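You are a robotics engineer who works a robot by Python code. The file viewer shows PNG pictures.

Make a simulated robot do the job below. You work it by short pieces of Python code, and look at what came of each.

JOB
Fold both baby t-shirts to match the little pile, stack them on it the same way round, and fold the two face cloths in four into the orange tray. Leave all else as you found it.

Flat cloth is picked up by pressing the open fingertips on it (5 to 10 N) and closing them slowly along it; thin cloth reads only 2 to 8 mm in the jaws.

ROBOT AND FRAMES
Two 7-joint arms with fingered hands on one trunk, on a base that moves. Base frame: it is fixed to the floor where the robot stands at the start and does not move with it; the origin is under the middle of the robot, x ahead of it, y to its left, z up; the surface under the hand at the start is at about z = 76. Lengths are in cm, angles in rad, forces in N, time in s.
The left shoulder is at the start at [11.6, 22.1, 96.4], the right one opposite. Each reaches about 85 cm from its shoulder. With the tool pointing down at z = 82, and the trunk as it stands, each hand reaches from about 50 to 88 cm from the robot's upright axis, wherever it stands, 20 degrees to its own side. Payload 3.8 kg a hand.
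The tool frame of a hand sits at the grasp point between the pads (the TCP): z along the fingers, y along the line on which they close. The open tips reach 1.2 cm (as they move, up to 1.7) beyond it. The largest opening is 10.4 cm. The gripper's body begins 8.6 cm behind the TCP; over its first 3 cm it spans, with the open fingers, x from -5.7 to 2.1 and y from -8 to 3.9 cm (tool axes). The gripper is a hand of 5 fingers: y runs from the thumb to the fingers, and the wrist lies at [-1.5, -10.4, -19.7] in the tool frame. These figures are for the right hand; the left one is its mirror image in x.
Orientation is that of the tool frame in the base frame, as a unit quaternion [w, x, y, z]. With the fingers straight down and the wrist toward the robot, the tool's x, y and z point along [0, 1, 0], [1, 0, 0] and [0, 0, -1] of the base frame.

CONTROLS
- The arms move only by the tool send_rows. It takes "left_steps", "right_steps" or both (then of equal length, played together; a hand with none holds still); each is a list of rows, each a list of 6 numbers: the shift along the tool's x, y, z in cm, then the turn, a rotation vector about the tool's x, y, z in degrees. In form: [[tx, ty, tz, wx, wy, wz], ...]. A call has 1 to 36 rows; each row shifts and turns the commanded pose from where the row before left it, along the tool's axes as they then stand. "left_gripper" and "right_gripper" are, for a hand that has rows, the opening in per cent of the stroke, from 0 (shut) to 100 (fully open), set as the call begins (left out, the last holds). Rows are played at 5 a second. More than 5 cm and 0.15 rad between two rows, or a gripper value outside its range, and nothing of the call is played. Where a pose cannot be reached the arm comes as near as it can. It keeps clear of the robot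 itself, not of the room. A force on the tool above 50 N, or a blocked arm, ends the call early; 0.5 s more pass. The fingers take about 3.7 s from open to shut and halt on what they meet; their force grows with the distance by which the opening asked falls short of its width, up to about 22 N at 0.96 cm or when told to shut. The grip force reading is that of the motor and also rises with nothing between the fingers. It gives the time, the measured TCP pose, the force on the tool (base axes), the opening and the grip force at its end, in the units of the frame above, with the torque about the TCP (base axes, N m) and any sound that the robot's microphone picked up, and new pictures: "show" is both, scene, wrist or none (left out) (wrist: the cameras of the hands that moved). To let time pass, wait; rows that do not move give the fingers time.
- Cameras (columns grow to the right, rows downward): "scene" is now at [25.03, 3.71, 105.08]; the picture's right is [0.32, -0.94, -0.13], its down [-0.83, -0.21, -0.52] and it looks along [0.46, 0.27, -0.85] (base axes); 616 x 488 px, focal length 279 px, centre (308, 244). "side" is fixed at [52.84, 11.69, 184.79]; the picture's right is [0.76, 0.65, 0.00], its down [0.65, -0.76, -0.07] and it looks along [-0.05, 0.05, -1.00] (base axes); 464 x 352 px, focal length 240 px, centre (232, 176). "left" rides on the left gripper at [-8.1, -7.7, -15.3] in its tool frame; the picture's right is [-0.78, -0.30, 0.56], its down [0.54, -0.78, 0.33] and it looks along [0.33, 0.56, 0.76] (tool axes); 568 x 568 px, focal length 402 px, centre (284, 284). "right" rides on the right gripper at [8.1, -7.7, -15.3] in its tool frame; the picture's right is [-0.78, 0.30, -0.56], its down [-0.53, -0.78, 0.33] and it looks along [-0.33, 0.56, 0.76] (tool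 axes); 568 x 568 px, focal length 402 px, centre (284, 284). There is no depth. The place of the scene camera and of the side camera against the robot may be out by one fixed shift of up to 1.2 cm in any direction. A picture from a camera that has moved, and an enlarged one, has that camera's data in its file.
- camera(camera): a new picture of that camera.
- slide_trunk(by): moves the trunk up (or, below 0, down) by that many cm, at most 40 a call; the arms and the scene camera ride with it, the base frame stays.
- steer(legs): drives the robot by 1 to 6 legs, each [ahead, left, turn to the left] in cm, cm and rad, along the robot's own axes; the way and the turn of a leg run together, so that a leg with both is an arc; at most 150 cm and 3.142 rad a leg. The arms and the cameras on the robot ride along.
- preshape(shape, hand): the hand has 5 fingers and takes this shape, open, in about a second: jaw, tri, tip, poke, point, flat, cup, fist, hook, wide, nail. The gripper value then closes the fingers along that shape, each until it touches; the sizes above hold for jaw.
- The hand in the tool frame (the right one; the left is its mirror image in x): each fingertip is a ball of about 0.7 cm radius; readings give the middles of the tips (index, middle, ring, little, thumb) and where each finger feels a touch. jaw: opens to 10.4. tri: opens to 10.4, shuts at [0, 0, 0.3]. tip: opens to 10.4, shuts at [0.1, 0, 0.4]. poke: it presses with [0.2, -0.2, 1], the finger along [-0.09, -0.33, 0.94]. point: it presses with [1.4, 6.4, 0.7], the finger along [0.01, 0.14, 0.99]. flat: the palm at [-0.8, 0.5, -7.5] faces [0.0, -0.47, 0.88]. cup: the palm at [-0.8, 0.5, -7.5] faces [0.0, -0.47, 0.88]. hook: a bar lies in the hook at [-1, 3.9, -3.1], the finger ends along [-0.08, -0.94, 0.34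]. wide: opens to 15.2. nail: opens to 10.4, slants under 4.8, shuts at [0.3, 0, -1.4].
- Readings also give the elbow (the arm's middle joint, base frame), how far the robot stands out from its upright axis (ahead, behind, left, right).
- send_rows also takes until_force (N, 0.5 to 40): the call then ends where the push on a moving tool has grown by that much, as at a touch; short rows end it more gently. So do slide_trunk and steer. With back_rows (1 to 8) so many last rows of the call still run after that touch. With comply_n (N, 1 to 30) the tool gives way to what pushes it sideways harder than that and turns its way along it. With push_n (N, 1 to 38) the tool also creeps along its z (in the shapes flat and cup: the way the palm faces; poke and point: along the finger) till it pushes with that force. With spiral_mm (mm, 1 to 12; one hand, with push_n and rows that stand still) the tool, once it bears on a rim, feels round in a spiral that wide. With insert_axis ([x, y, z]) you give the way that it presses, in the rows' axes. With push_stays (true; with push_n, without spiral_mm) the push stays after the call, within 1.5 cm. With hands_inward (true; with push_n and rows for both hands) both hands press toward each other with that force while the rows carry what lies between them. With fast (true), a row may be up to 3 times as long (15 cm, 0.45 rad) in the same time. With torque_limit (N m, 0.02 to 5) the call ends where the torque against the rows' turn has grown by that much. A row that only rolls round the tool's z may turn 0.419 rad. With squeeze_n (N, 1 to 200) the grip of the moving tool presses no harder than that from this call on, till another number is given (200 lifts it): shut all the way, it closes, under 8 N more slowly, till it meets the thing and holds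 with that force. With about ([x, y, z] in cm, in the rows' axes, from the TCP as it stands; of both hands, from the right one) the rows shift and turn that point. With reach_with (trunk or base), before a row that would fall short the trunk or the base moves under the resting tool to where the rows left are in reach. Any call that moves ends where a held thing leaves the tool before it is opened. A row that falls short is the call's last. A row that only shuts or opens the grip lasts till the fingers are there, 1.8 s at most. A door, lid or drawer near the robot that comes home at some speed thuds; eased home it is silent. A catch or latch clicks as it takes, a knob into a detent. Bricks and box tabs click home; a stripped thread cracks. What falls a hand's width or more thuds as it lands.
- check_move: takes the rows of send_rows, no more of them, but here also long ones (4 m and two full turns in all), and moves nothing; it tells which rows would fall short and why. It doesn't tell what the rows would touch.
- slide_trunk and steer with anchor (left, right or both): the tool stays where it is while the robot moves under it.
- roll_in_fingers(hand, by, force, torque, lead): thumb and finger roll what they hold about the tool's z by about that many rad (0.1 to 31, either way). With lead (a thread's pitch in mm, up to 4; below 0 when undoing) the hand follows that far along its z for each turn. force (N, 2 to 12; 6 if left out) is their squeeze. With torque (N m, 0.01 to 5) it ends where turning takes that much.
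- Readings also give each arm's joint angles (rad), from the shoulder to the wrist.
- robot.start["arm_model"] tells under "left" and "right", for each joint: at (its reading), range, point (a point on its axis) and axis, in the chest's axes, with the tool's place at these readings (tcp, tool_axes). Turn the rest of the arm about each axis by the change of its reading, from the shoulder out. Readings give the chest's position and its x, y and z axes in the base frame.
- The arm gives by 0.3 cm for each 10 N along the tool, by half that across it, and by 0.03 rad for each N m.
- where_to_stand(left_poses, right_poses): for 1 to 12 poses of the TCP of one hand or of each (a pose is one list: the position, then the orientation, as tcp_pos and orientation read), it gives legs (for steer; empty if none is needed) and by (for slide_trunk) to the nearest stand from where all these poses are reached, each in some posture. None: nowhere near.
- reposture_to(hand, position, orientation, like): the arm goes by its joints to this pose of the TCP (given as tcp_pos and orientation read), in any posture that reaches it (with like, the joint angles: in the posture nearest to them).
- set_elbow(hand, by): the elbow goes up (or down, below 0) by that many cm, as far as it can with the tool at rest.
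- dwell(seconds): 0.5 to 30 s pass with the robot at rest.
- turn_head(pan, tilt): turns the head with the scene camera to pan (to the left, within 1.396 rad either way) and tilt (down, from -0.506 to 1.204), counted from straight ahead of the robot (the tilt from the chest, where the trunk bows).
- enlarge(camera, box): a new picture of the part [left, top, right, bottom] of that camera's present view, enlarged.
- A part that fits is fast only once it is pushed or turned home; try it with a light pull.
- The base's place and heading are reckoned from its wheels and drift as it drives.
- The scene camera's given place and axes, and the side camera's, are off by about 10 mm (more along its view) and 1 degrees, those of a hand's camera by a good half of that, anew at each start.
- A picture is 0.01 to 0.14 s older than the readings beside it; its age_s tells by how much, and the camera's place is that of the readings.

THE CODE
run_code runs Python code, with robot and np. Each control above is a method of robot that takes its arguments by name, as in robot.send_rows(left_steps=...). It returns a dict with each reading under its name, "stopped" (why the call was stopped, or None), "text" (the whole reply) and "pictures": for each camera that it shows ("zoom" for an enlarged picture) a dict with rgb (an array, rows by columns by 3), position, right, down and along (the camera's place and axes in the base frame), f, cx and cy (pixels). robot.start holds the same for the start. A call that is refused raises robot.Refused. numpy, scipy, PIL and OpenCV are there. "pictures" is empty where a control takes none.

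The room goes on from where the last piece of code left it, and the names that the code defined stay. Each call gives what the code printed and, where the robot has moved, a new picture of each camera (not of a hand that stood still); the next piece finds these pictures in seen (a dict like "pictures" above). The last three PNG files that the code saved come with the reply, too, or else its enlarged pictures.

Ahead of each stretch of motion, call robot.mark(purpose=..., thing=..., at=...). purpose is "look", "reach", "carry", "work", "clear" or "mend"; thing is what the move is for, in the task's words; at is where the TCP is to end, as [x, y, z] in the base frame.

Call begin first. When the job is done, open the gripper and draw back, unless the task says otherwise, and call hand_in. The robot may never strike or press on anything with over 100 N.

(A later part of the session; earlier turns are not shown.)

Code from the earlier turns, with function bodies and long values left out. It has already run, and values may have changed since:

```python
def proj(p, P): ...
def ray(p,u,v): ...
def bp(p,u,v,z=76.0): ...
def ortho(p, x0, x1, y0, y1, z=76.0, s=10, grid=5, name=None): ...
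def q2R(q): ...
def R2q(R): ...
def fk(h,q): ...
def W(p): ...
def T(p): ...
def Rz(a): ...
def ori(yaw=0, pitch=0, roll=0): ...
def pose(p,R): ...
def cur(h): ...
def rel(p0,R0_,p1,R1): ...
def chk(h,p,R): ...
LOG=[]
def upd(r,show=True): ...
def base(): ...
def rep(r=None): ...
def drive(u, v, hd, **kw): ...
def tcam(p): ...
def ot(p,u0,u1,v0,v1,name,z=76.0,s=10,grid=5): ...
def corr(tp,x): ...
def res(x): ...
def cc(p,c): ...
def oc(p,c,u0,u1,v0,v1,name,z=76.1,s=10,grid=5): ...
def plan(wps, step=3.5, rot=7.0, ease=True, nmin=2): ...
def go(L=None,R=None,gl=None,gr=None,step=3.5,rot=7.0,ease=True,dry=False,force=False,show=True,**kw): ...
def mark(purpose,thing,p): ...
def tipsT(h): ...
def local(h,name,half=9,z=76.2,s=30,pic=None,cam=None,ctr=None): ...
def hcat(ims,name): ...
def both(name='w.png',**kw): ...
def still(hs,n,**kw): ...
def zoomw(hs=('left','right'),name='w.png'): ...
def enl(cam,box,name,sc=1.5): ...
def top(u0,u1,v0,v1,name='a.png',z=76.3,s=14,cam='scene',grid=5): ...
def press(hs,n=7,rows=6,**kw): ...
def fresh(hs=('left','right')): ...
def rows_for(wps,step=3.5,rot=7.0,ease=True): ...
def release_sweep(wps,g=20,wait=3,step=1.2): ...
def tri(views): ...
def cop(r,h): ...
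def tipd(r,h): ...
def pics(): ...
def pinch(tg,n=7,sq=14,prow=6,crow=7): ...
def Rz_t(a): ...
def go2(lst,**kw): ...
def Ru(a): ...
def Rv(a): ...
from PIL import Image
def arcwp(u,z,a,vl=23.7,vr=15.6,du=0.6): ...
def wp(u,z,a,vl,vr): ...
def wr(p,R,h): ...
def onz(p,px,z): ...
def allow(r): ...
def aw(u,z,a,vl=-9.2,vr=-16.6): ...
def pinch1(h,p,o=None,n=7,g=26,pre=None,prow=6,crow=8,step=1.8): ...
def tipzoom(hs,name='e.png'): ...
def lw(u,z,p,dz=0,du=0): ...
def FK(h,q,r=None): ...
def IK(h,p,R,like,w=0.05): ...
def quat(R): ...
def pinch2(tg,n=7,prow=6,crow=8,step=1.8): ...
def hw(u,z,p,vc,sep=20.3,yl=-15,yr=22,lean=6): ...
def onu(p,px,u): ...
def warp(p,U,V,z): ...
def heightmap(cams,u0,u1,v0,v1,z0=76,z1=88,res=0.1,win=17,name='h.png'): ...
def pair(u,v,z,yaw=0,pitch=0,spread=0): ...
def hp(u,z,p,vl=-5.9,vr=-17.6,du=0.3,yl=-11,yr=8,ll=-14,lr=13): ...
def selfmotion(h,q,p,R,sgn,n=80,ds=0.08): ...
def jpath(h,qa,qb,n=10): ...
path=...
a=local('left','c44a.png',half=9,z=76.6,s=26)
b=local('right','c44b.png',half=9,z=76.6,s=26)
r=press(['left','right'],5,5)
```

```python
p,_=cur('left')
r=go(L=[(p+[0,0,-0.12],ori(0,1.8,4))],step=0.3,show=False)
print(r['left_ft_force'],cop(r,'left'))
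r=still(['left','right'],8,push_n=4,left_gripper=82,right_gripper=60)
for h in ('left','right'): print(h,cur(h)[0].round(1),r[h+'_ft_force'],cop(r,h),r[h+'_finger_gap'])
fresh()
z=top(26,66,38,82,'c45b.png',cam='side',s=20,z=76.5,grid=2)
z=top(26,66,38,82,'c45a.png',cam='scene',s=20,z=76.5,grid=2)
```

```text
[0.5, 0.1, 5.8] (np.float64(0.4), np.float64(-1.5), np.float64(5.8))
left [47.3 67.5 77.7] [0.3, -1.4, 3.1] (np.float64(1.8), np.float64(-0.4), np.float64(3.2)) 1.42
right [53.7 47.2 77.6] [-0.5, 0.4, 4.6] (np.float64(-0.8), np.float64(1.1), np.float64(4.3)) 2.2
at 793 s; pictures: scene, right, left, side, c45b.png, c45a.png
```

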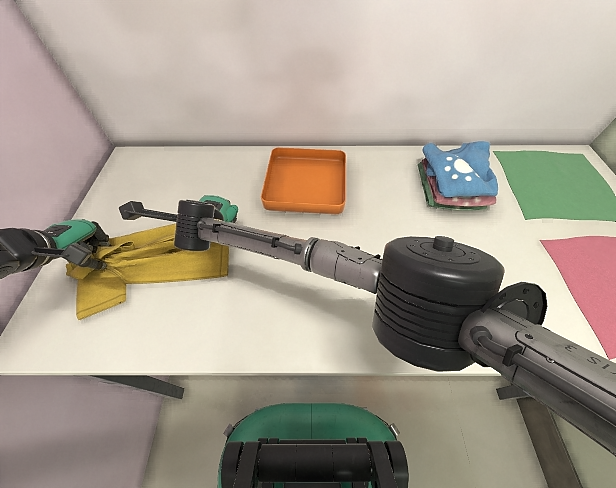

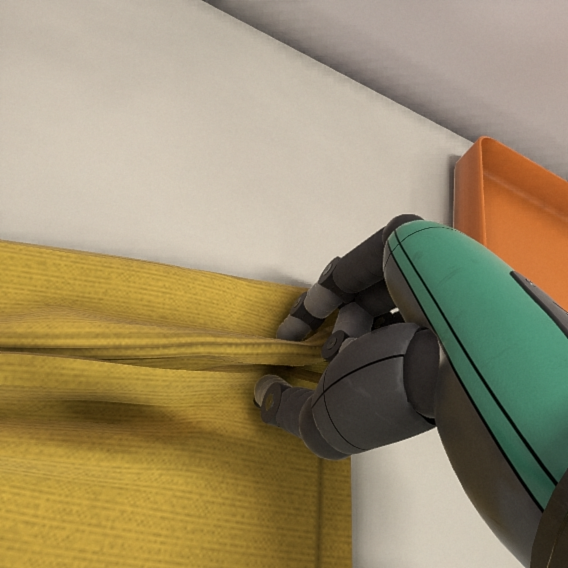

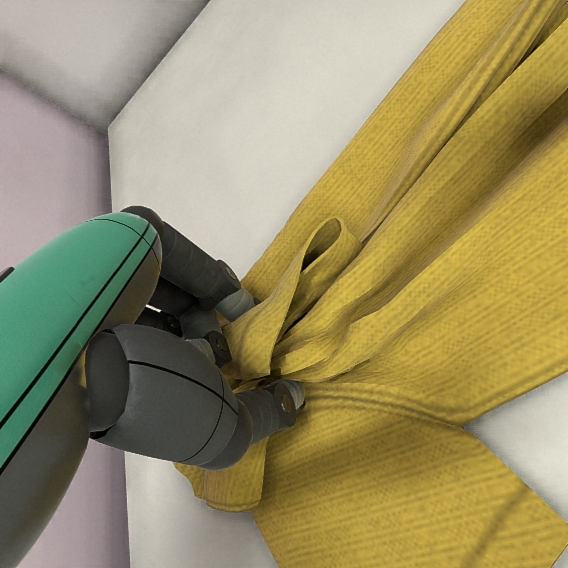

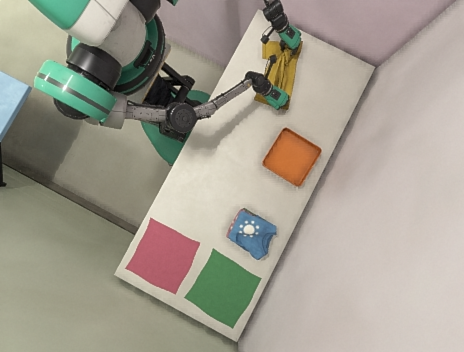

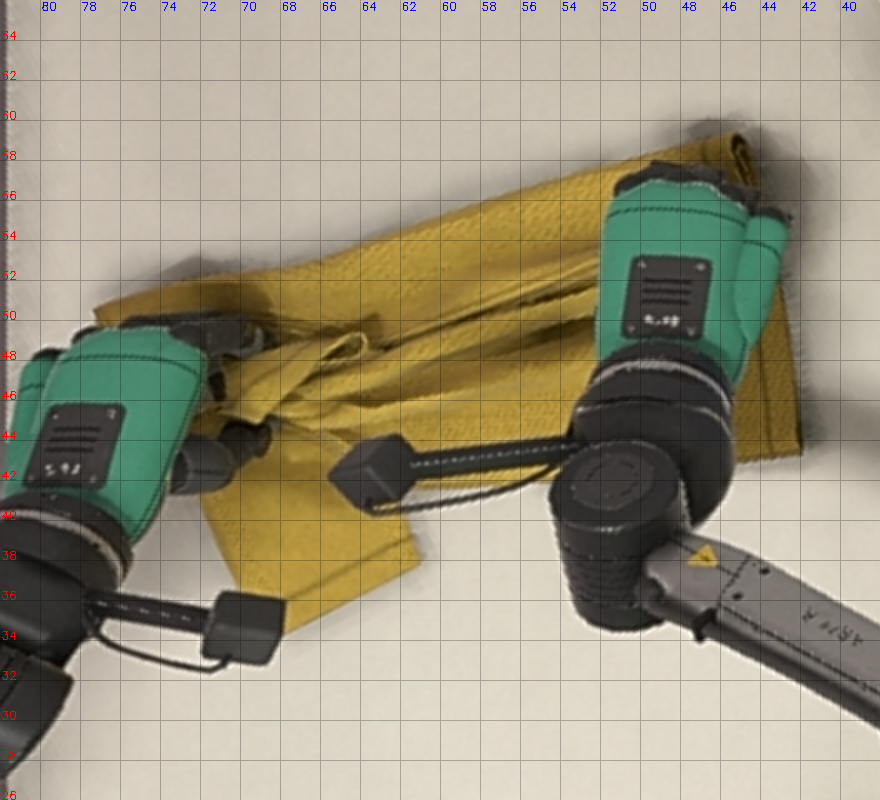

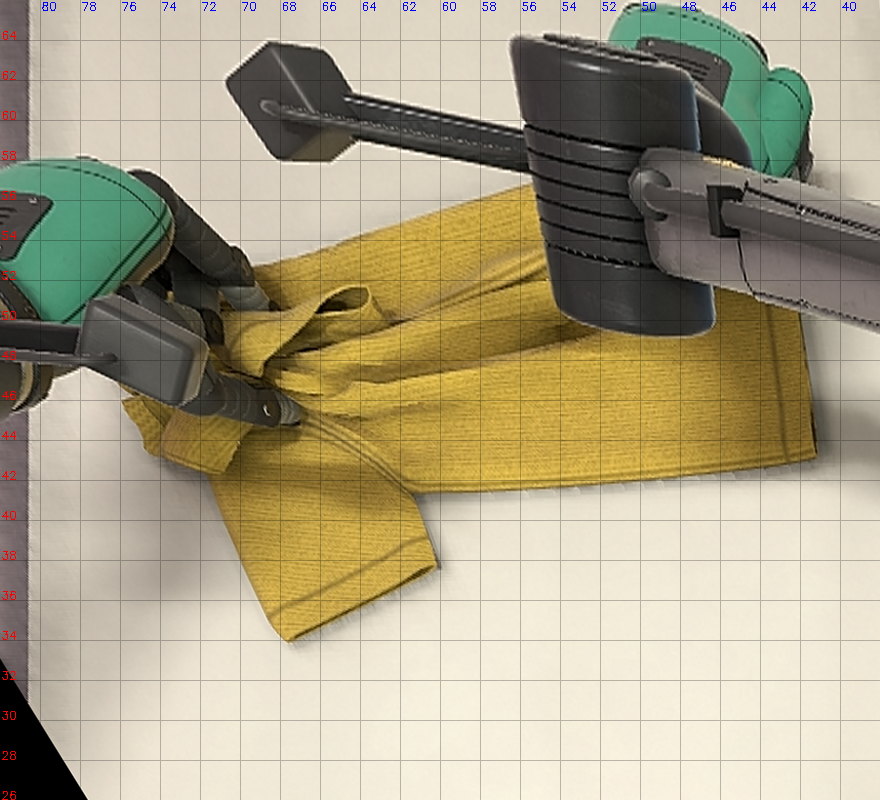

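```python
print(r['text'])
print(tipsT('left').round(1)); print(tipsT('right').round(1))
```

```text
t: 793.3
left_tcp_pos: [31.41, 76.22, 77.69]
left_orientation: [-0.014, 0.624, 0.78, 0.035]
left_ft_force: [0.3, -1.4, 3.1]
left_mean force: [-0.09, -0.98, 4.18]
left_moment: [0.04, 0.02, 0.01]
left_finger_gap: 1.42
left_grasp_force: 0.3
left_shape: tip
left_fingertips: [[-0.12, 1.2, 0.39], [0.8, -0.39, -4.79], [2.46, -0.66, -5.6], [3.65, -0.74, -6.35], [0.04, -1.48, 0.28]]
left_joint angles: [0.682, 1.44, -1.187, 1.74, 0.7, -0.456, 0.813]
left_elbow: [-7.09, 74.42, 115.01]
right_tcp_pos: [42.09, 57.73, 77.58]
right_orientation: [-0.077, 0.649, 0.749, 0.112]
right_ft_force: [-0.5, 0.4, 4.6]
right_mean force: [-0.45, 0.43, 4.45]
right_moment: [-0.01, -0.04, -0.03]
right_finger_gap: 2.2
right_grasp_force: 0.4
right_shape: tip
right_fingertips: [[0.18, 1.52, 0.34], [-0.75, -0.33, -4.76], [-2.57, -0.77, -5.7], [-3.62, -0.83, -6.26], [0.1, -1.59, 0.2]]
right_joint angles: [1.031, -0.321, -1.492, 0.791, 0.222, -0.986, 1.628]
right_elbow: [23.2, 18.98, 104.18]
left joints allow a turn about the tool's z of: [0.0, -2.967]
right joints allow a turn about the tool's z of: [0.0, -0.873]
trunk travel left (down, up): [-27.3, 18.4]
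robot x, y, heading: [-3.85, 23.27, 0.223]
stands out: [57.0, 36.0, 57.0, 35.0]
chest position: [-4.22, 23.05, 120.11]
chest axes: [[0.9711, 0.2215, -0.0894], [-0.2223, 0.975, 0.0004], [0.0872, 0.0195, 0.996]]
head pan, tilt: [0.0, 0.901]
stops so far: 1
[[48.5 67.4 77.3]
 [46.7 68.  82.5]
 [46.4 69.6 83.4]
 [46.3 70.8 84.2]
 [45.8 67.6 77.4]]
[[55.2 47.3 77.4]
 [52.9 45.3 81.9]
 [52.2 43.3 82.3]
 [52.1 42.1 82.6]
 [52.1 47.4 77.3]]
at 793 s; pictures: none, as the robot has not moved
```

```python
r=upd(robot.dwell(seconds=0.6))
print(r['left_fingertips'],r['right_fingertips'])
for L in LOG[-6:]: print(L['t'],L['left_finger_gap'],L['right_finger_gap'],L['left_grasp_force'],L['right_grasp_force'])
```

```text
left tcp [47.3 67.5 77.7] F [-0.1 -1.4  3.3] gap 1.42 gf 0.1 elb [  9.  74. 115.] q [ 0.68  1.44 -1.19  1.74  0.7  -0.45  0.81]
right tcp [53.7 47.2 77.6] F [-0.4  0.4  4.3] gap 2.2 gf 0.4 elb [ 27.  13. 104.] q [ 1.03 -0.32 -1.49  0.79  0.22 -0.99  1.63]
t 793.9 base [ 1.3 23.5  0.2] chest [  0.9  23.4 120.1]
[[-0.12, 1.2, 0.39], [0.8, -0.39, -4.79], [2.46, -0.66, -5.6], [3.65, -0.74, -6.35], [0.04, -1.48, 0.28]] [[0.14, 1.6, 0.28], [-0.75, -0.33, -4.76], [-2.57, -0.77, -5.7], [-3.62, -0.83, -6.26], [0.1, -1.59, 0.2]]
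784.7 4.54 3.15 0.0 0.1
786.6 4.54 3.19 0.1 0.0
788.1 4.72 3.19 0.0 0.0
789.0 4.68 3.08 0.0 0.0
793.3 1.42 2.2 0.3 0.4
793.9 1.42 2.2 0.1 0.4
at 794 s; pictures: scene, side
```

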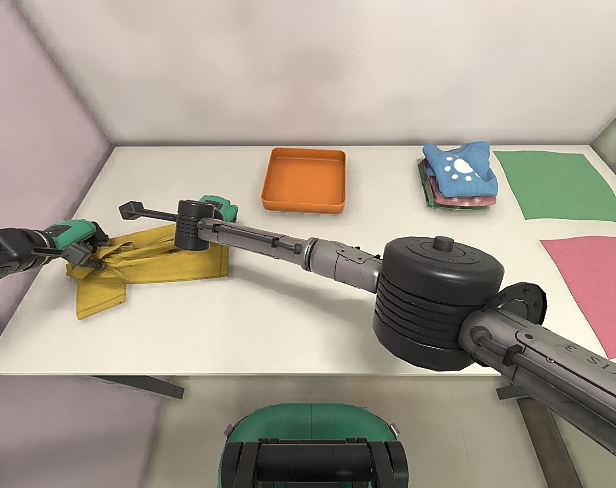

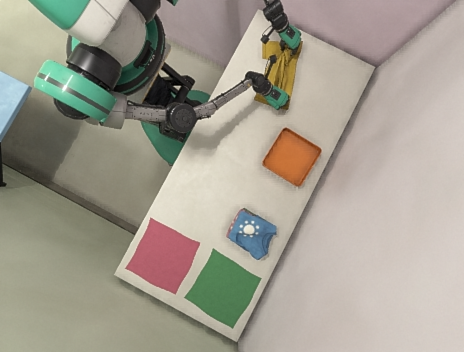

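```python
mark('clear','yellow baby t-shirt',[46,62,87])
pl,_=cur('left'); pr,_=cur('right')
r=go2([((pl+[0,0,0.8],None),(pr+[0,0,0.8],None)),((pl+[0,0,4],None),(pr+[0,-1,4],None)),(([46,62,87],ori(0,0,0)),([48,38,86],ori(0,4,18)))],step=1.2,gl=50,gr=45)
z=top(26,66,38,82,'c46b.png',cam='side',s=20,z=76.5,grid=2)
z=top(26,66,38,82,'c46a.png',cam='scene',s=20,z=76.5,grid=2)
```

```text
left tcp [46.1 62.  86.8] F [-0.  -0.2  0.1] gap 5.13 gf 0.1 elb [  7.  75. 119.] q [ 0.77  1.58 -1.09  2.03  0.92 -0.67  0.78]
right tcp [48.  38.  85.7] F [-0.5  0.2 -0.5] gap 4.57 gf 0.0 elb [ 30.  -2. 105.] q [ 1.1   0.21 -1.5   1.68  0.3  -1.25  1.67]
t 797.5 base [ 1.3 23.5  0.2] chest [  1.   23.4 120.1]
at 798 s; pictures: scene, right, left, side, c46b.png, c46a.png
```

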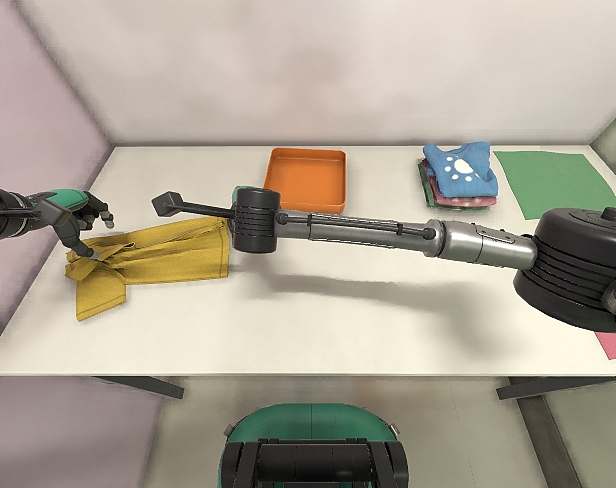

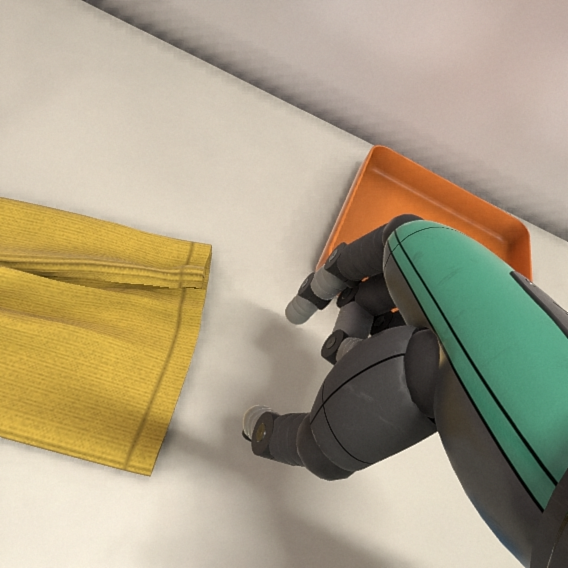

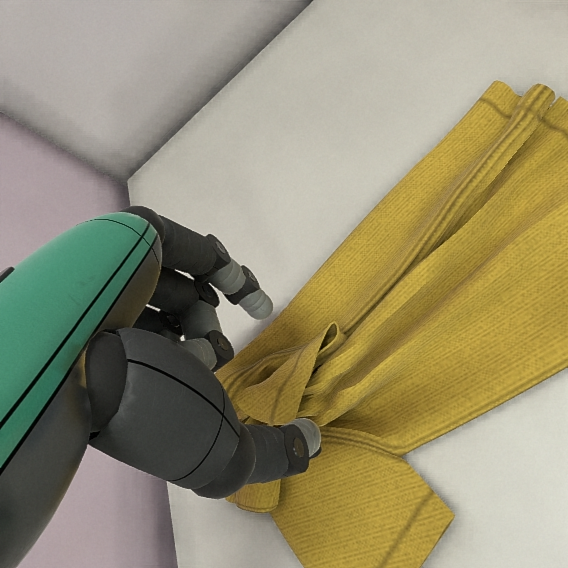

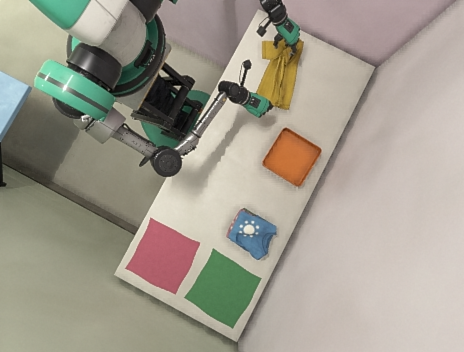

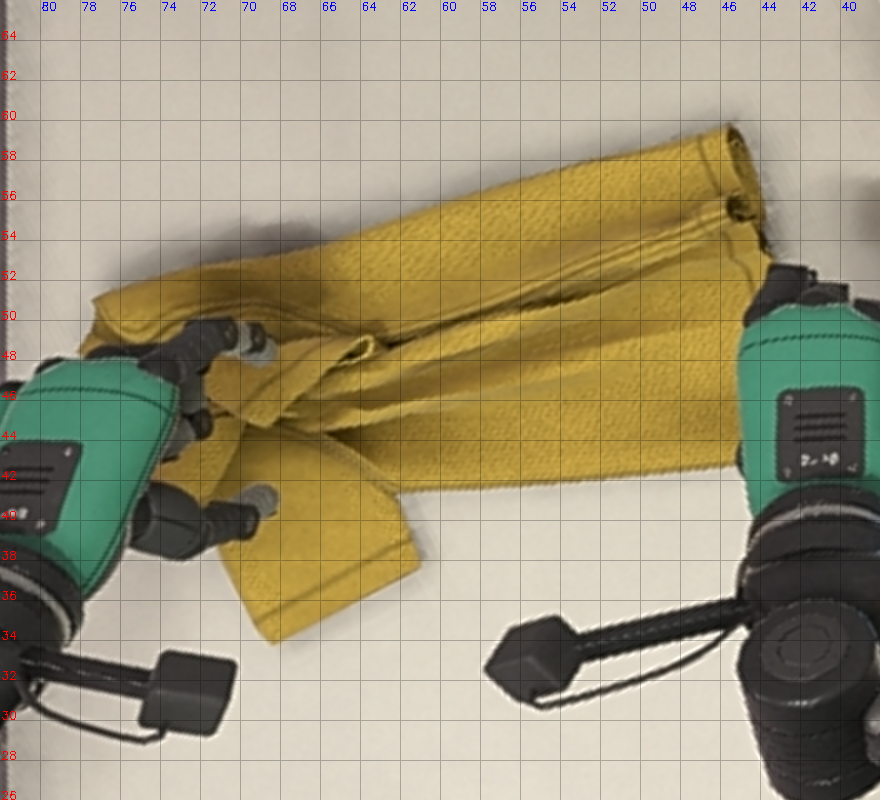

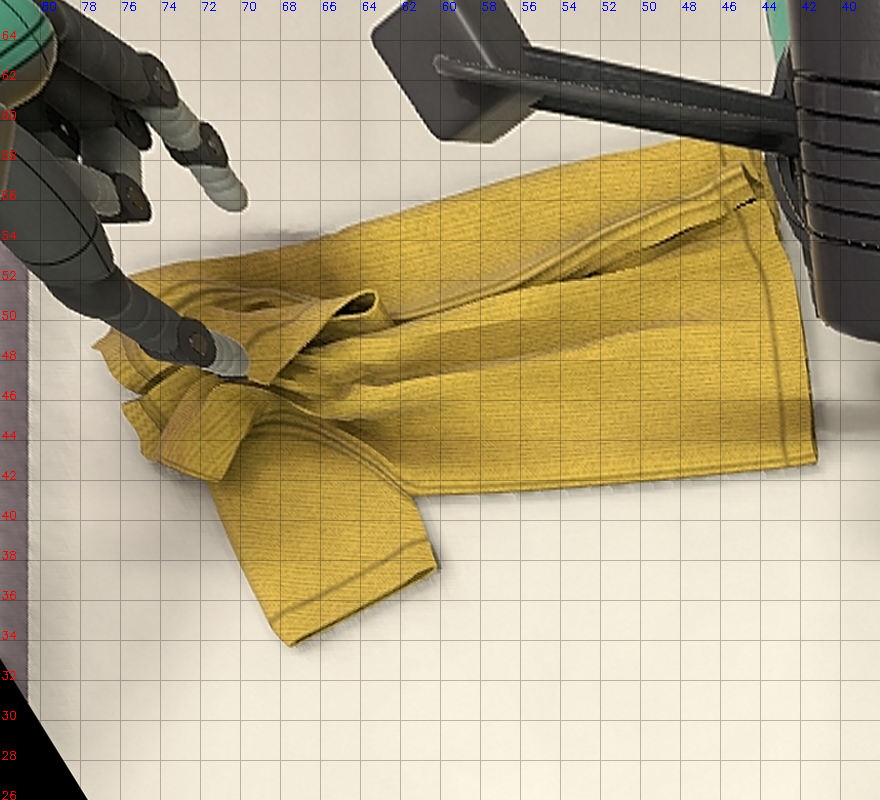

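```python
ctr=np.array([47,67,78.5])
def zoomat(cam,ctr,half,name=None):
    p=cc(robot.camera(camera=cam)['pictures'][cam],cam)
    c=proj(p,np.array([ctr]))[0]; d=np.linalg.norm(np.array(ctr)-p['position']); w=half*p['f']/d
    H,Wd=p['rgb'].shape[:2]
    box=[int(max(0,c[0]-w)),int(max(0,c[1]-w)),int(min(Wd,c[0]+w)),int(min(H,c[1]+w))]
    z=cc(robot.enlarge(camera=cam,box=box)['pictures']['zoom'],cam)
    if name: Image.fromarray(z['rgb']).save(name)
    return z
za=zoomat('left',ctr,8,'c47a.png'); zb=zoomat('scene',ctr,12,'c47b.png'); zc=zoomat('side',ctr,12,'c47c.png')
print(za['rgb'].shape,zb['rgb'].shape,zc['rgb'].shape,za['position'],zb['position'],zc['position'])
```

```text
(568, 568, 3) (488, 616, 3) (352, 464, 3) [ 38.48261169  53.84651454 101.4812436 ] [ 16.67309095  24.28154995 127.76199226] [ 5.49712008e+01 -3.68726719e-02  1.83817098e+02]
at 798 s; pictures: c47a.png, c47b.png, c47c.png
```

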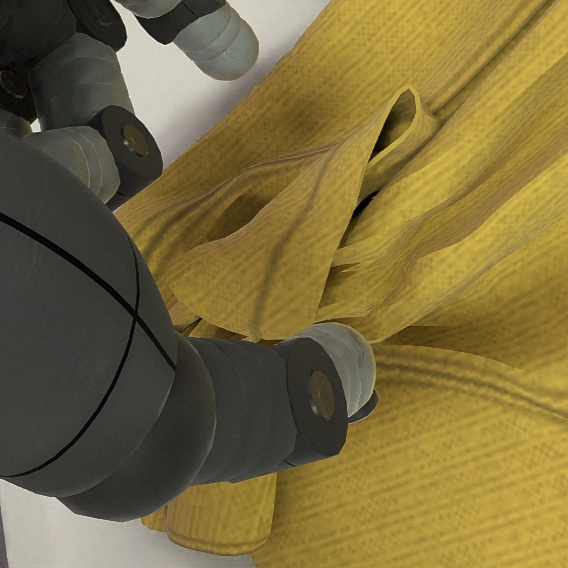

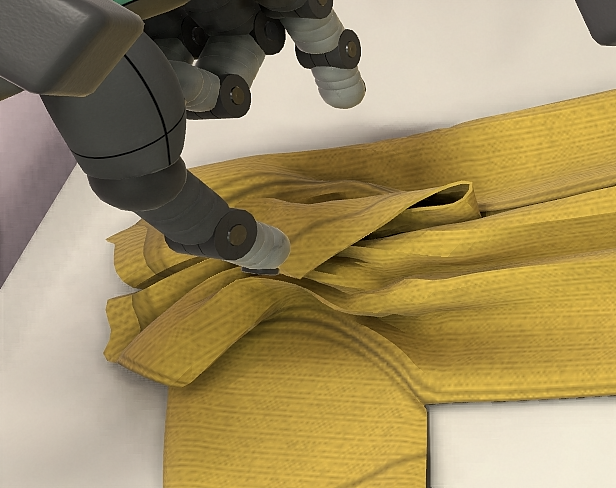

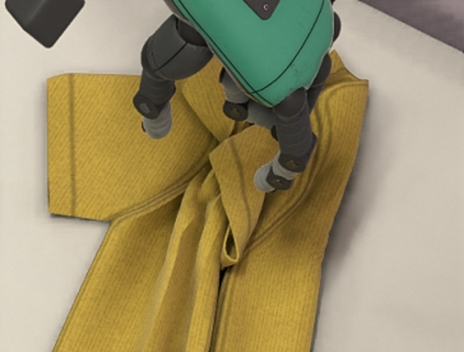

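```python
print('cuff bottom top',tri([(za,(411,86)),(zb,(470,182)),(zc,(238,262))]).round(1))
print('cuff tip',tri([(zb,(301,279)),(zc,(209,153))]).round(1))
print('armpit',tri([(za,(437,125)),(zb,(480,215))]).round(1))
print('lump corner',tri([(za,(266,550)),(zb,(183,386))]).round(1), tri([(za,(170,540)),(zb,(118,363))]).round(1))
for nm,px in (('edge mid',(350,215)),('ridge',(260,215)),('ridge2',(330,160)),('corner',(165,275))):
    print(nm,[onz(za,*px,zz).round(1) if True else 0 for zz in (78.5,79.5)])
```

```text
cuff bottom top [49.4 61.2 79.7]
cuff tip [45.  66.4 79.5]
armpit [49.1 61.5 77.5]
lump corner [41.5 70.6 77.3] [42.8 74.1 76.7]
Traceback (most recent call last):
  File "code226", line 6, in <module>
    print(nm,[onz(za,*px,zz).round(1) if True else 0 for zz in (78.5,79.5)])
              ~~~^^^^^^^^^^^
TypeError: onz() takes 3 positional arguments but 4 were given
at 798 s; pictures: none, as the robot has not moved
```

```python
mark('mend','yellow baby t-shirt: far cuff',[48.5,63,79.6])
r=go(L=[([48.2,62.8,83],ori(16,0,0)),([48.5,63.0,79.6],ori(22,0,0))],gl=27,step=1.5)
print(allow(r),tipsT('left')[[0,4]].round(1))
za=zoomat('left',[48.5,63,79],7,'c48a.png'); zb=zoomat('scene',[48.5,63,79],9,'c48b.png')
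```

```text
left tcp [48.5 62.9 79.6] F [ 0.1 -0.4  0.8] gap 2.83 gf 0.1 elb [ 11.  73. 113.] q [ 0.7   1.34 -1.1   1.86  0.56 -0.87  1.27]
right tcp [48.  38.  85.8] F [-0.3  0.4 -0.3] gap 4.57 gf 0.1 elb [ 30.  -2. 105.] q [ 1.1   0.21 -1.5   1.68  0.3  -1.25  1.67]
t 799.3 base [ 1.3 23.5  0.2] chest [  1.   23.5 120.1]
['left : [0.524, -2.443]'] [[50.4 63.7 79.2]
 [46.4 62.1 79.3]]
at 799 s; pictures: scene, left, side, c48a.png, c48b.png
```

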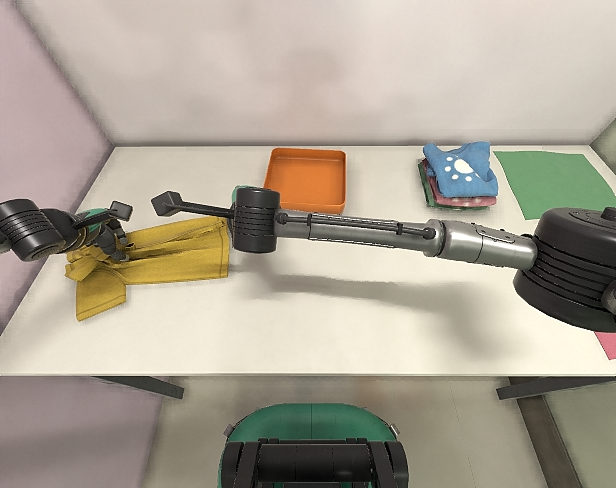

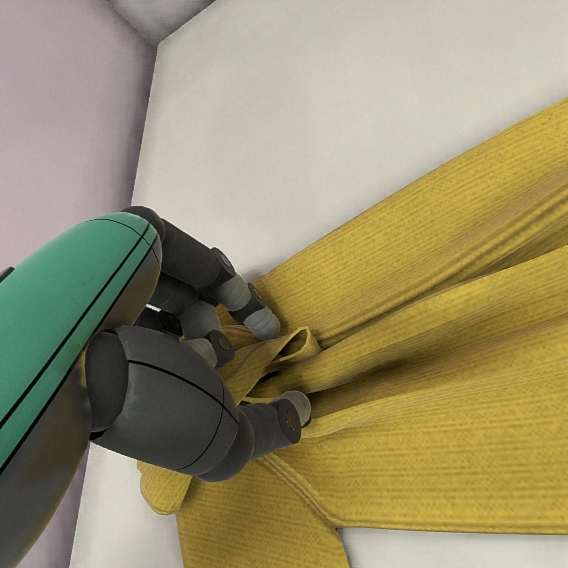

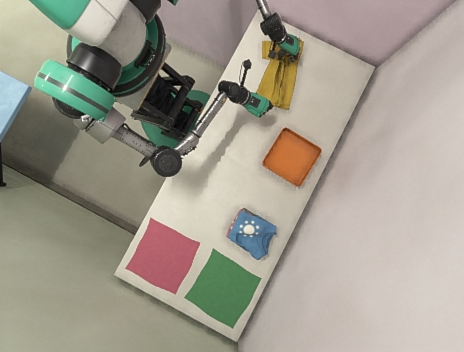

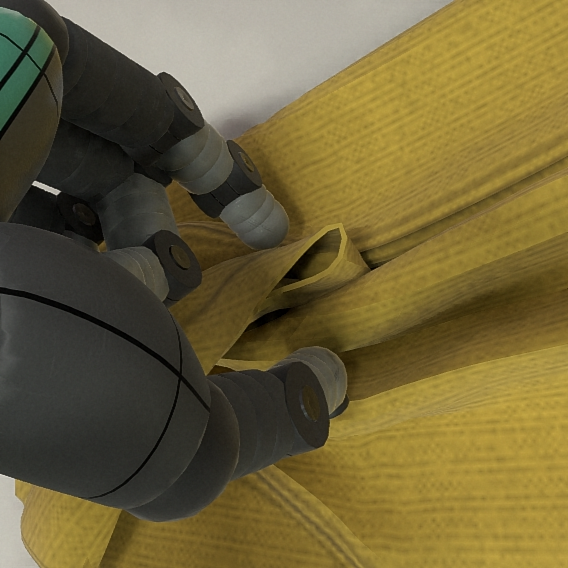

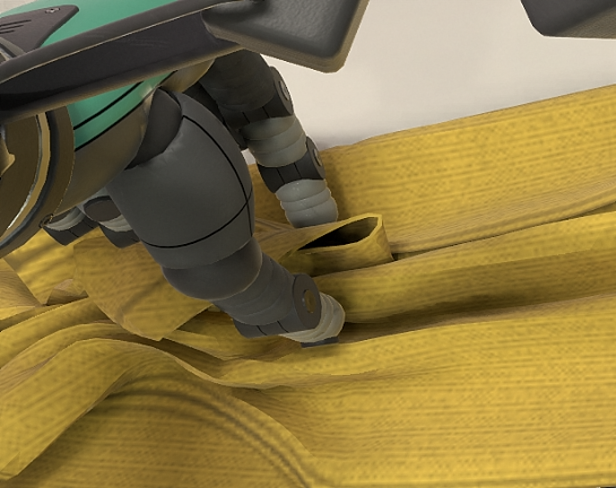

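```python
r=go(L=[([48.9,63.1,79.75],ori(22,-10,0))],step=0.5,rot=4,show=False)
r=still(['left'],6,left_gripper=0)
print(tipd(r,'left'),r['left_grasp_force'])
r=go(L=[([50.5,63.2,82.3],ori(20,-8,0))],step=1.0)
print(tipd(r,'left'))
za=zoomat('left',[50,63,80],8,'c49a.png'); zb=zoomat('scene',[50,63,80],12,'c49b.png')
```

```text
[1.3 6.3] 22.0
left tcp [50.5 63.1 82.4] F [-0.  -0.5  0.3] gap 0.0 gf 21.6 elb [ 13.  73. 113.] q [ 0.82  1.27 -1.06  1.74  0.87 -0.99  0.96]
right tcp [48.  38.  85.8] F [-0.5  0.3 -0.3] gap 4.59 gf 0.0 elb [ 30.  -2. 105.] q [ 1.1   0.21 -1.5   1.68  0.3  -1.25  1.67]
t 805.2 base [ 1.3 23.5  0.2] chest [  1.   23.5 120.2]
[1.3 6.3]
at 805 s; pictures: scene, left, side, c49a.png, c49b.png
```

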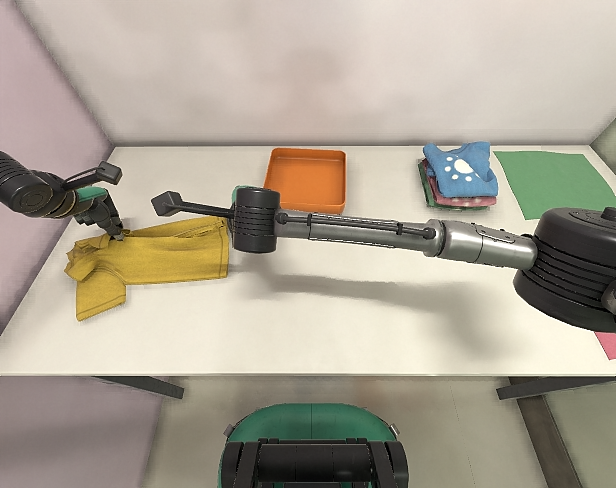

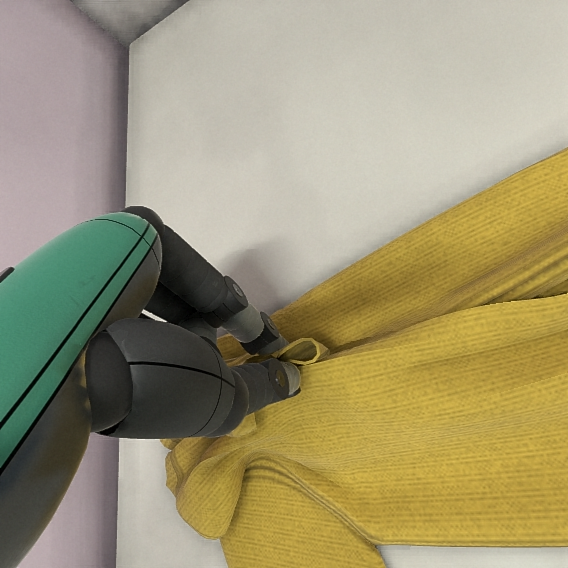

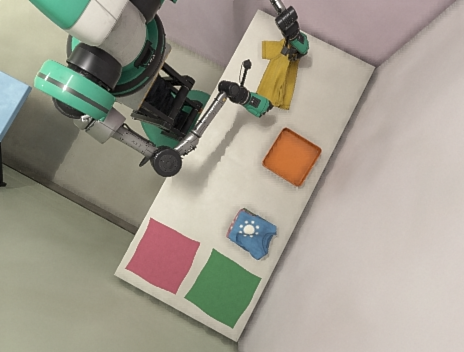

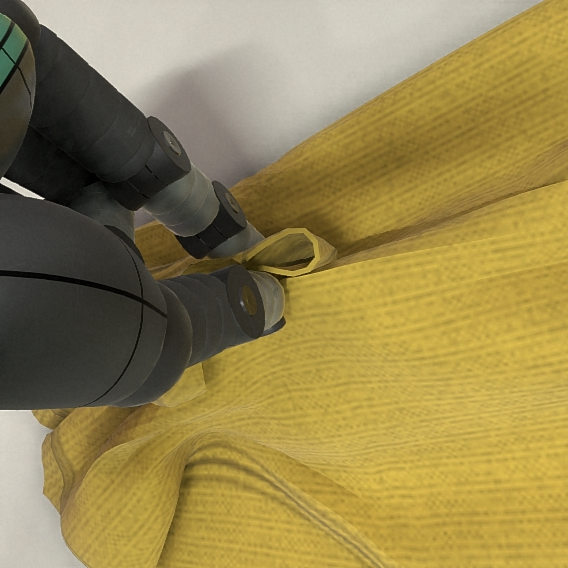

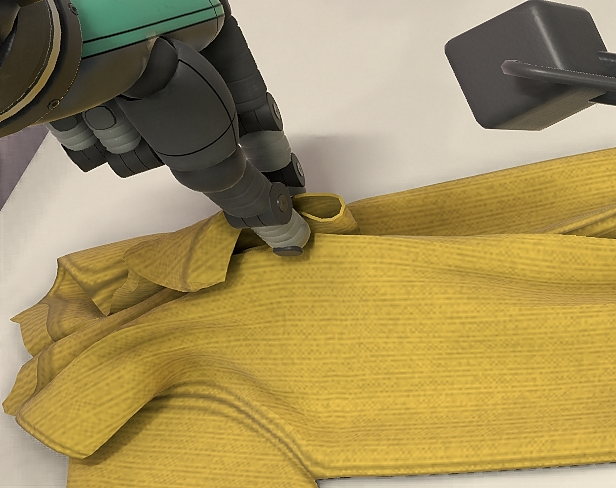

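```python
r=go(L=[([53,63.6,81.8],ori(18,-8,0)),([55.5,64.0,79.8],ori(16,-8,0))],step=1.0,show=False)
print(tipd(r,'left'))
z=top(26,68,38,82,'c50a.png',cam='scene',s=18,z=76.5,grid=2)
r=release_sweep({'left':[([55.5,64.0,82],None),([55,63.5,85],ori(10,-4,0))]},g=27,wait=4,step=1.3)
z=top(26,68,38,82,'c50b.png',cam='side',s=18,z=76.5,grid=2)
z=top(26,68,38,82,'c50c.png',cam='scene',s=18,z=76.5,grid=2)
```

```text
[1.3 6.3]
left tcp [54.9 63.5 85. ] F [-0.3 -0.2  0.4] gap 2.95 gf 0.1 elb [ 15.  72. 112.] q [ 0.9   1.22 -1.05  1.62  0.95 -0.92  0.69]
right tcp [48.  38.  85.8] F [-0.4  0.2 -0.4] gap 4.59 gf 0.2 elb [ 30.  -2. 105.] q [ 1.1   0.21 -1.5   1.68  0.3  -1.25  1.67]
t 810.5 base [ 1.3 23.5  0.2] chest [  0.9  23.4 120.2]
at 811 s; pictures: scene, left, side, c50a.png, c50b.png, c50c.png
```

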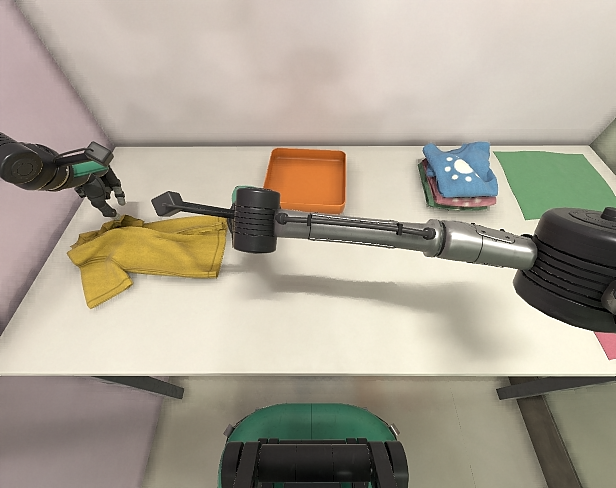

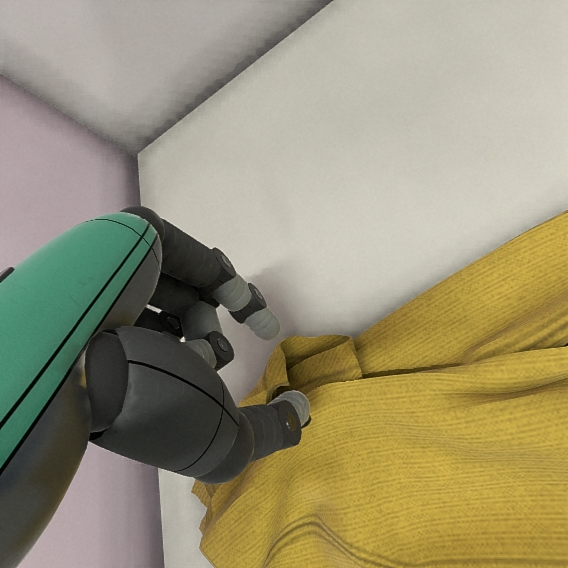

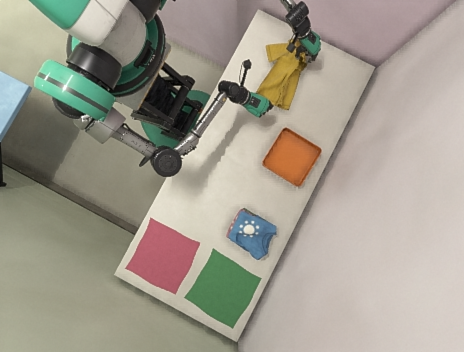

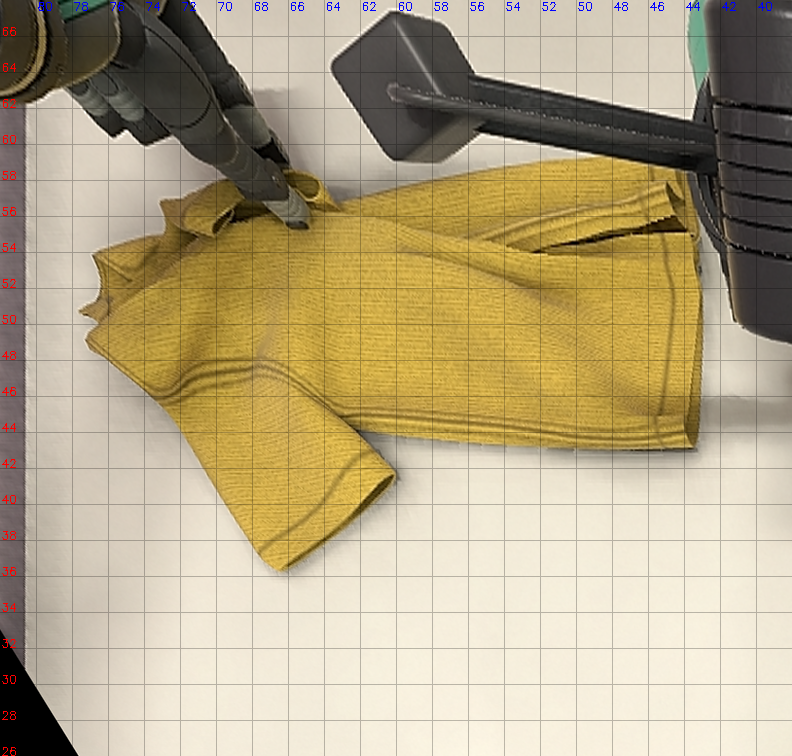

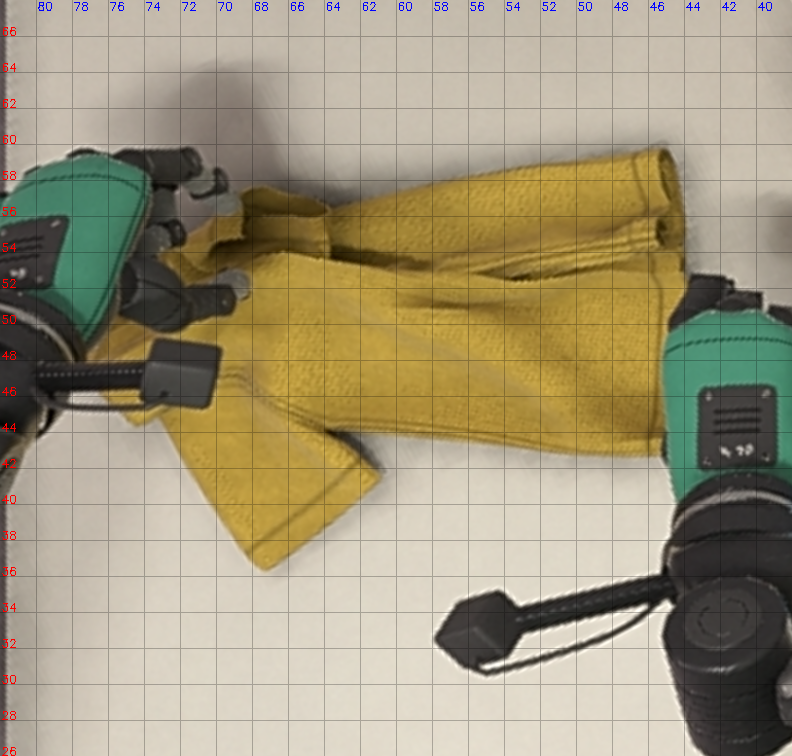

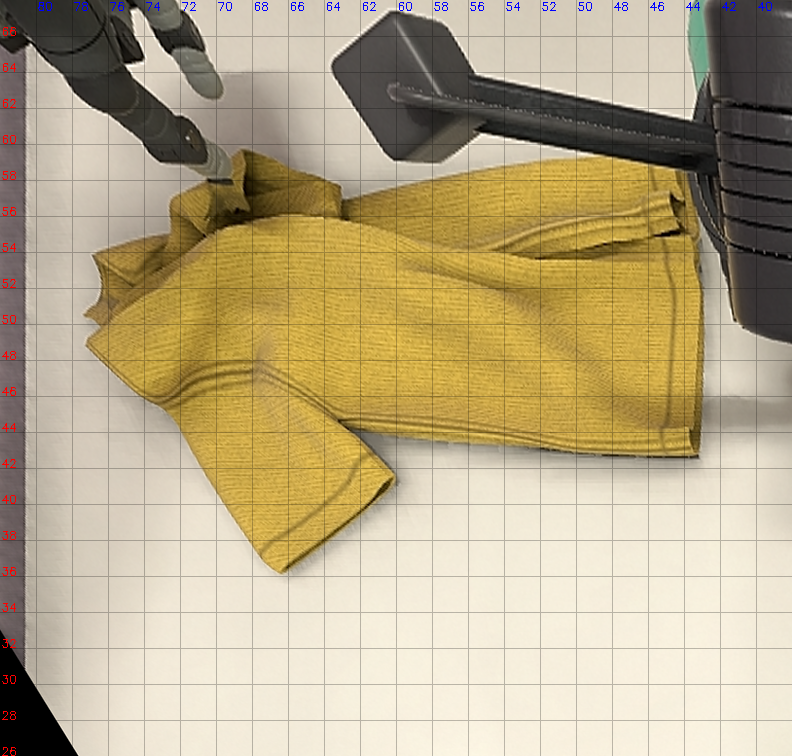

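```python
ctr=[56,65,78.5]
za=zoomat('left',ctr,7,'c51a.png'); zb=zoomat('scene',ctr,10,'c51b.png'); zc=zoomat('side',ctr,10,'c51c.png')
```

```text
at 811 s; pictures: c51a.png, c51b.png, c51c.png
```

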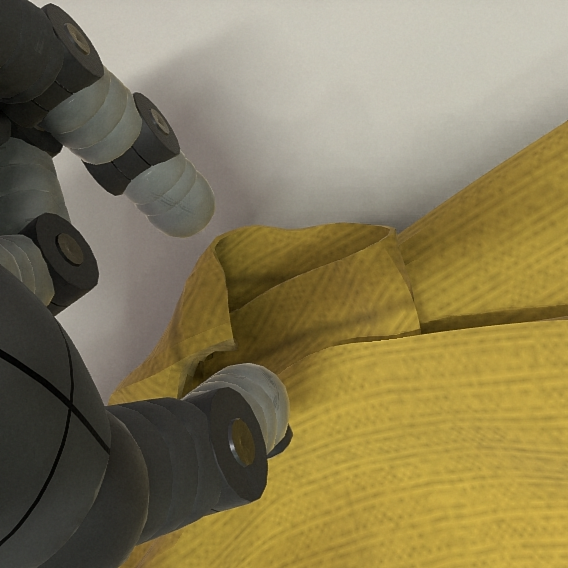

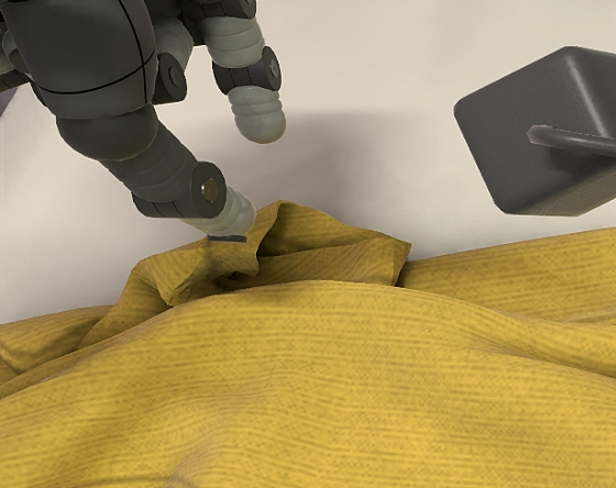

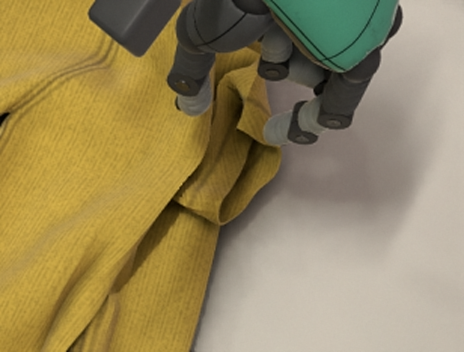

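```python
print('bottom corner',tri([(za,(393,230)),(zb,(410,244)),(zc,(221,224))]).round(1))
print('rim far-left',tri([(za,(217,238)),(zb,(281,201))]).round(1))
print('rim notch',tri([(za,(235,345)),(zb,(258,272)),(zc,(238,128))]).round(1))
print('pleat crest',tri([(zb,(320,280)),(zc,(205,150))]).round(1), tri([(za,(330,347)),(zc,(205,155))]).round(1))
print('armpit',tri([(za,(421,333)),(zc,(178,200))]).round(1))
print('outer rim',tri([(za,(300,228)),(zc,(272,180))]).round(1),'inner rim',tri([(za,(300,272)),(zc,(240,175))]).round(1))
```

```text
bottom corner [56.4 62.2 78.3]
rim far-left [57.6 66.3 79. ]
rim notch [55.  66.8 78.5]
pleat crest [54.1 64.3 79.3] [53.9 63.1 81.6]
armpit [53.8 61.6 80. ]
outer rim [57.3 64.4 79.5] inner rim [55.9 64.1 79.9]
at 811 s; pictures: none, as the robot has not moved
```

```python
mark('mend','yellow baby t-shirt: far cuff',[57.2,65,78.8])
r=go(L=[([57.3,64.9,82],ori(0,0,4)),([57.3,65.0,78.8],ori(0,0,4))],gl=23,step=1.3,show=False)
print(allow(r),tipsT('left')[[0,4]].round(1),r['left_ft_force'])
za=zoomat('left',[57,65,78.5],7,'c52a.png')
r=still(['left'],6,left_gripper=0)
print(tipd(r,'left'),r['left_grasp_force'])
r=go(L=[([58.5,65,81],None),([61,65,82],None)],step=1.0)
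print(tipd(r,'left'))
z=top(28,72,38,82,'c52c.png',cam='scene',s=18,z=76.5,grid=2)
```

```text
['left : [1.222, -2.094]'] [[59.3 65.  78.4]
 [55.4 65.  78.5]] [-0.2, -0.3, 0.5]
[1.03 6.17] 22.0
left tcp [61. 65. 82.] F [-0.2 -0.8  0.2] gap 0.0 gf 3.3 elb [ 19.  69. 110.] q [ 0.98  1.03 -1.11  1.3   1.01 -0.74  0.34]
right tcp [48.1 38.  85.8] F [-0.5  0.4 -0.3] gap 4.57 gf 0.0 elb [ 30.  -2. 105.] q [ 1.1   0.21 -1.5   1.69  0.3  -1.25  1.67]
t 817.9 base [ 1.3 23.5  0.2] chest [  1.   23.5 120.1]
[1.06 5.65]
at 818 s; pictures: scene, left, side, c52a.png, c52c.png
```

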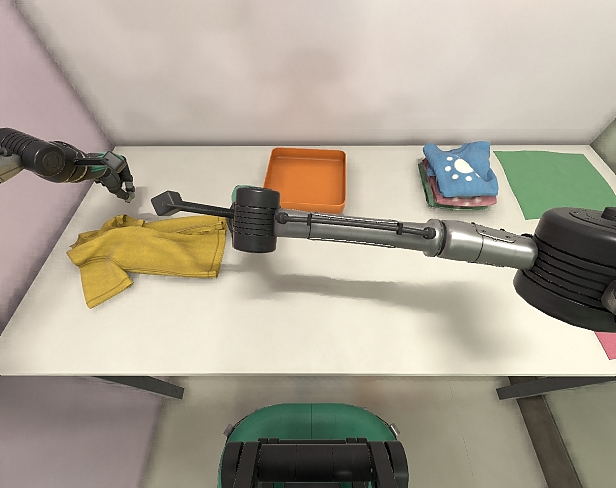

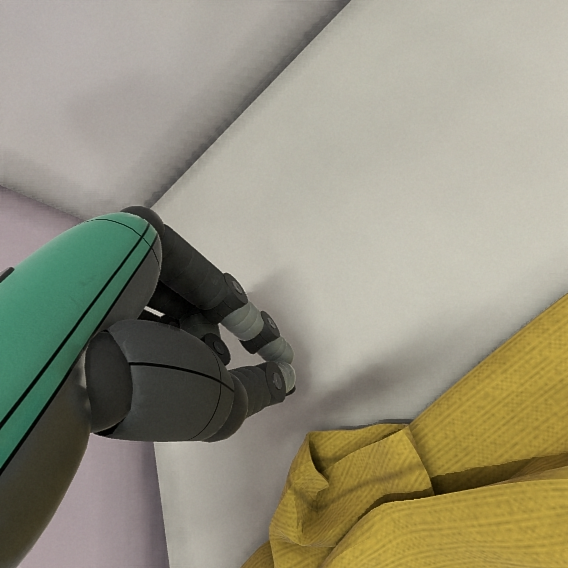

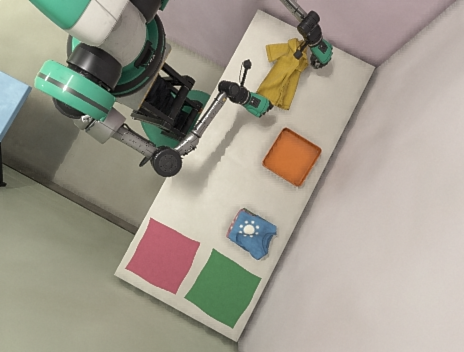

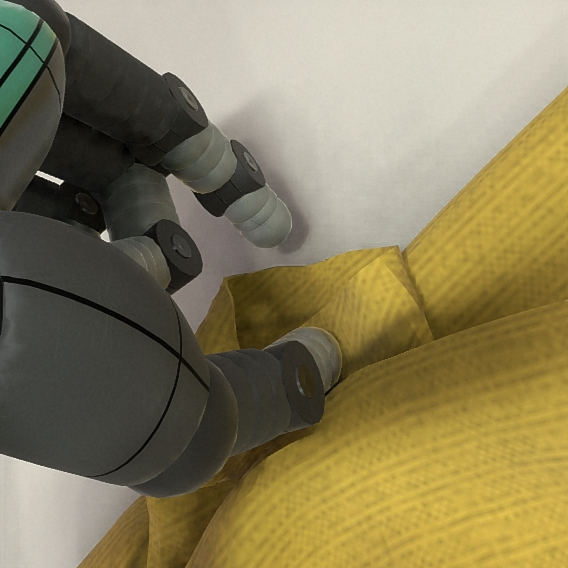

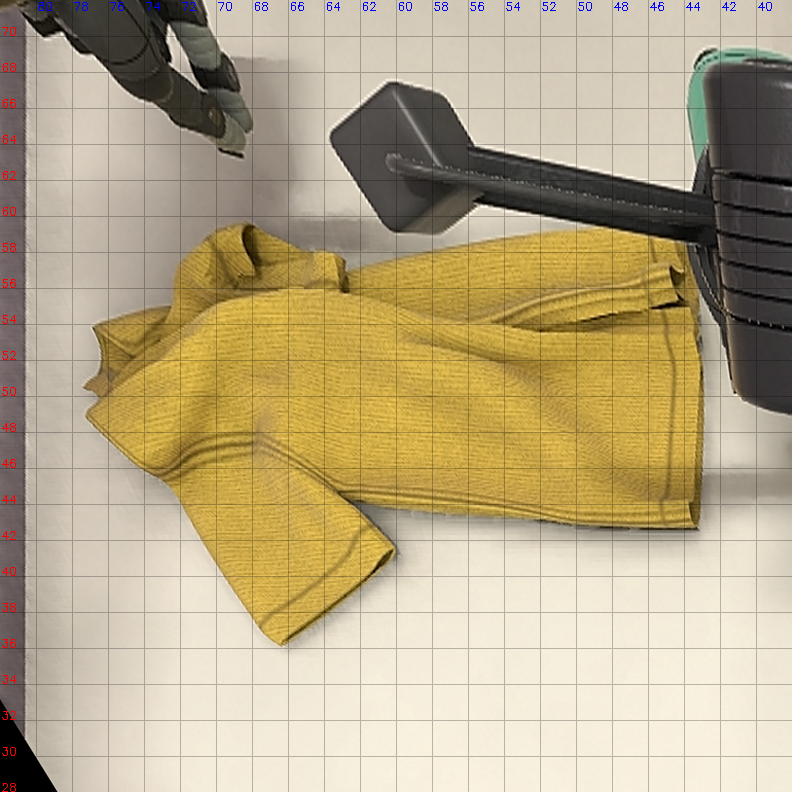

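```python
ctr=[56,66,78]
za=zoomat('left',ctr,7,'c53a.png'); zb=zoomat('scene',ctr,10,'c53b.png')
fresh(); oc(seen['left'],'left',48,62,58,76,'c53c.png',z=77.3,s=36,grid=2)
```

```text
at 818 s; pictures: c53a.png, c53b.png, c53c.png
```

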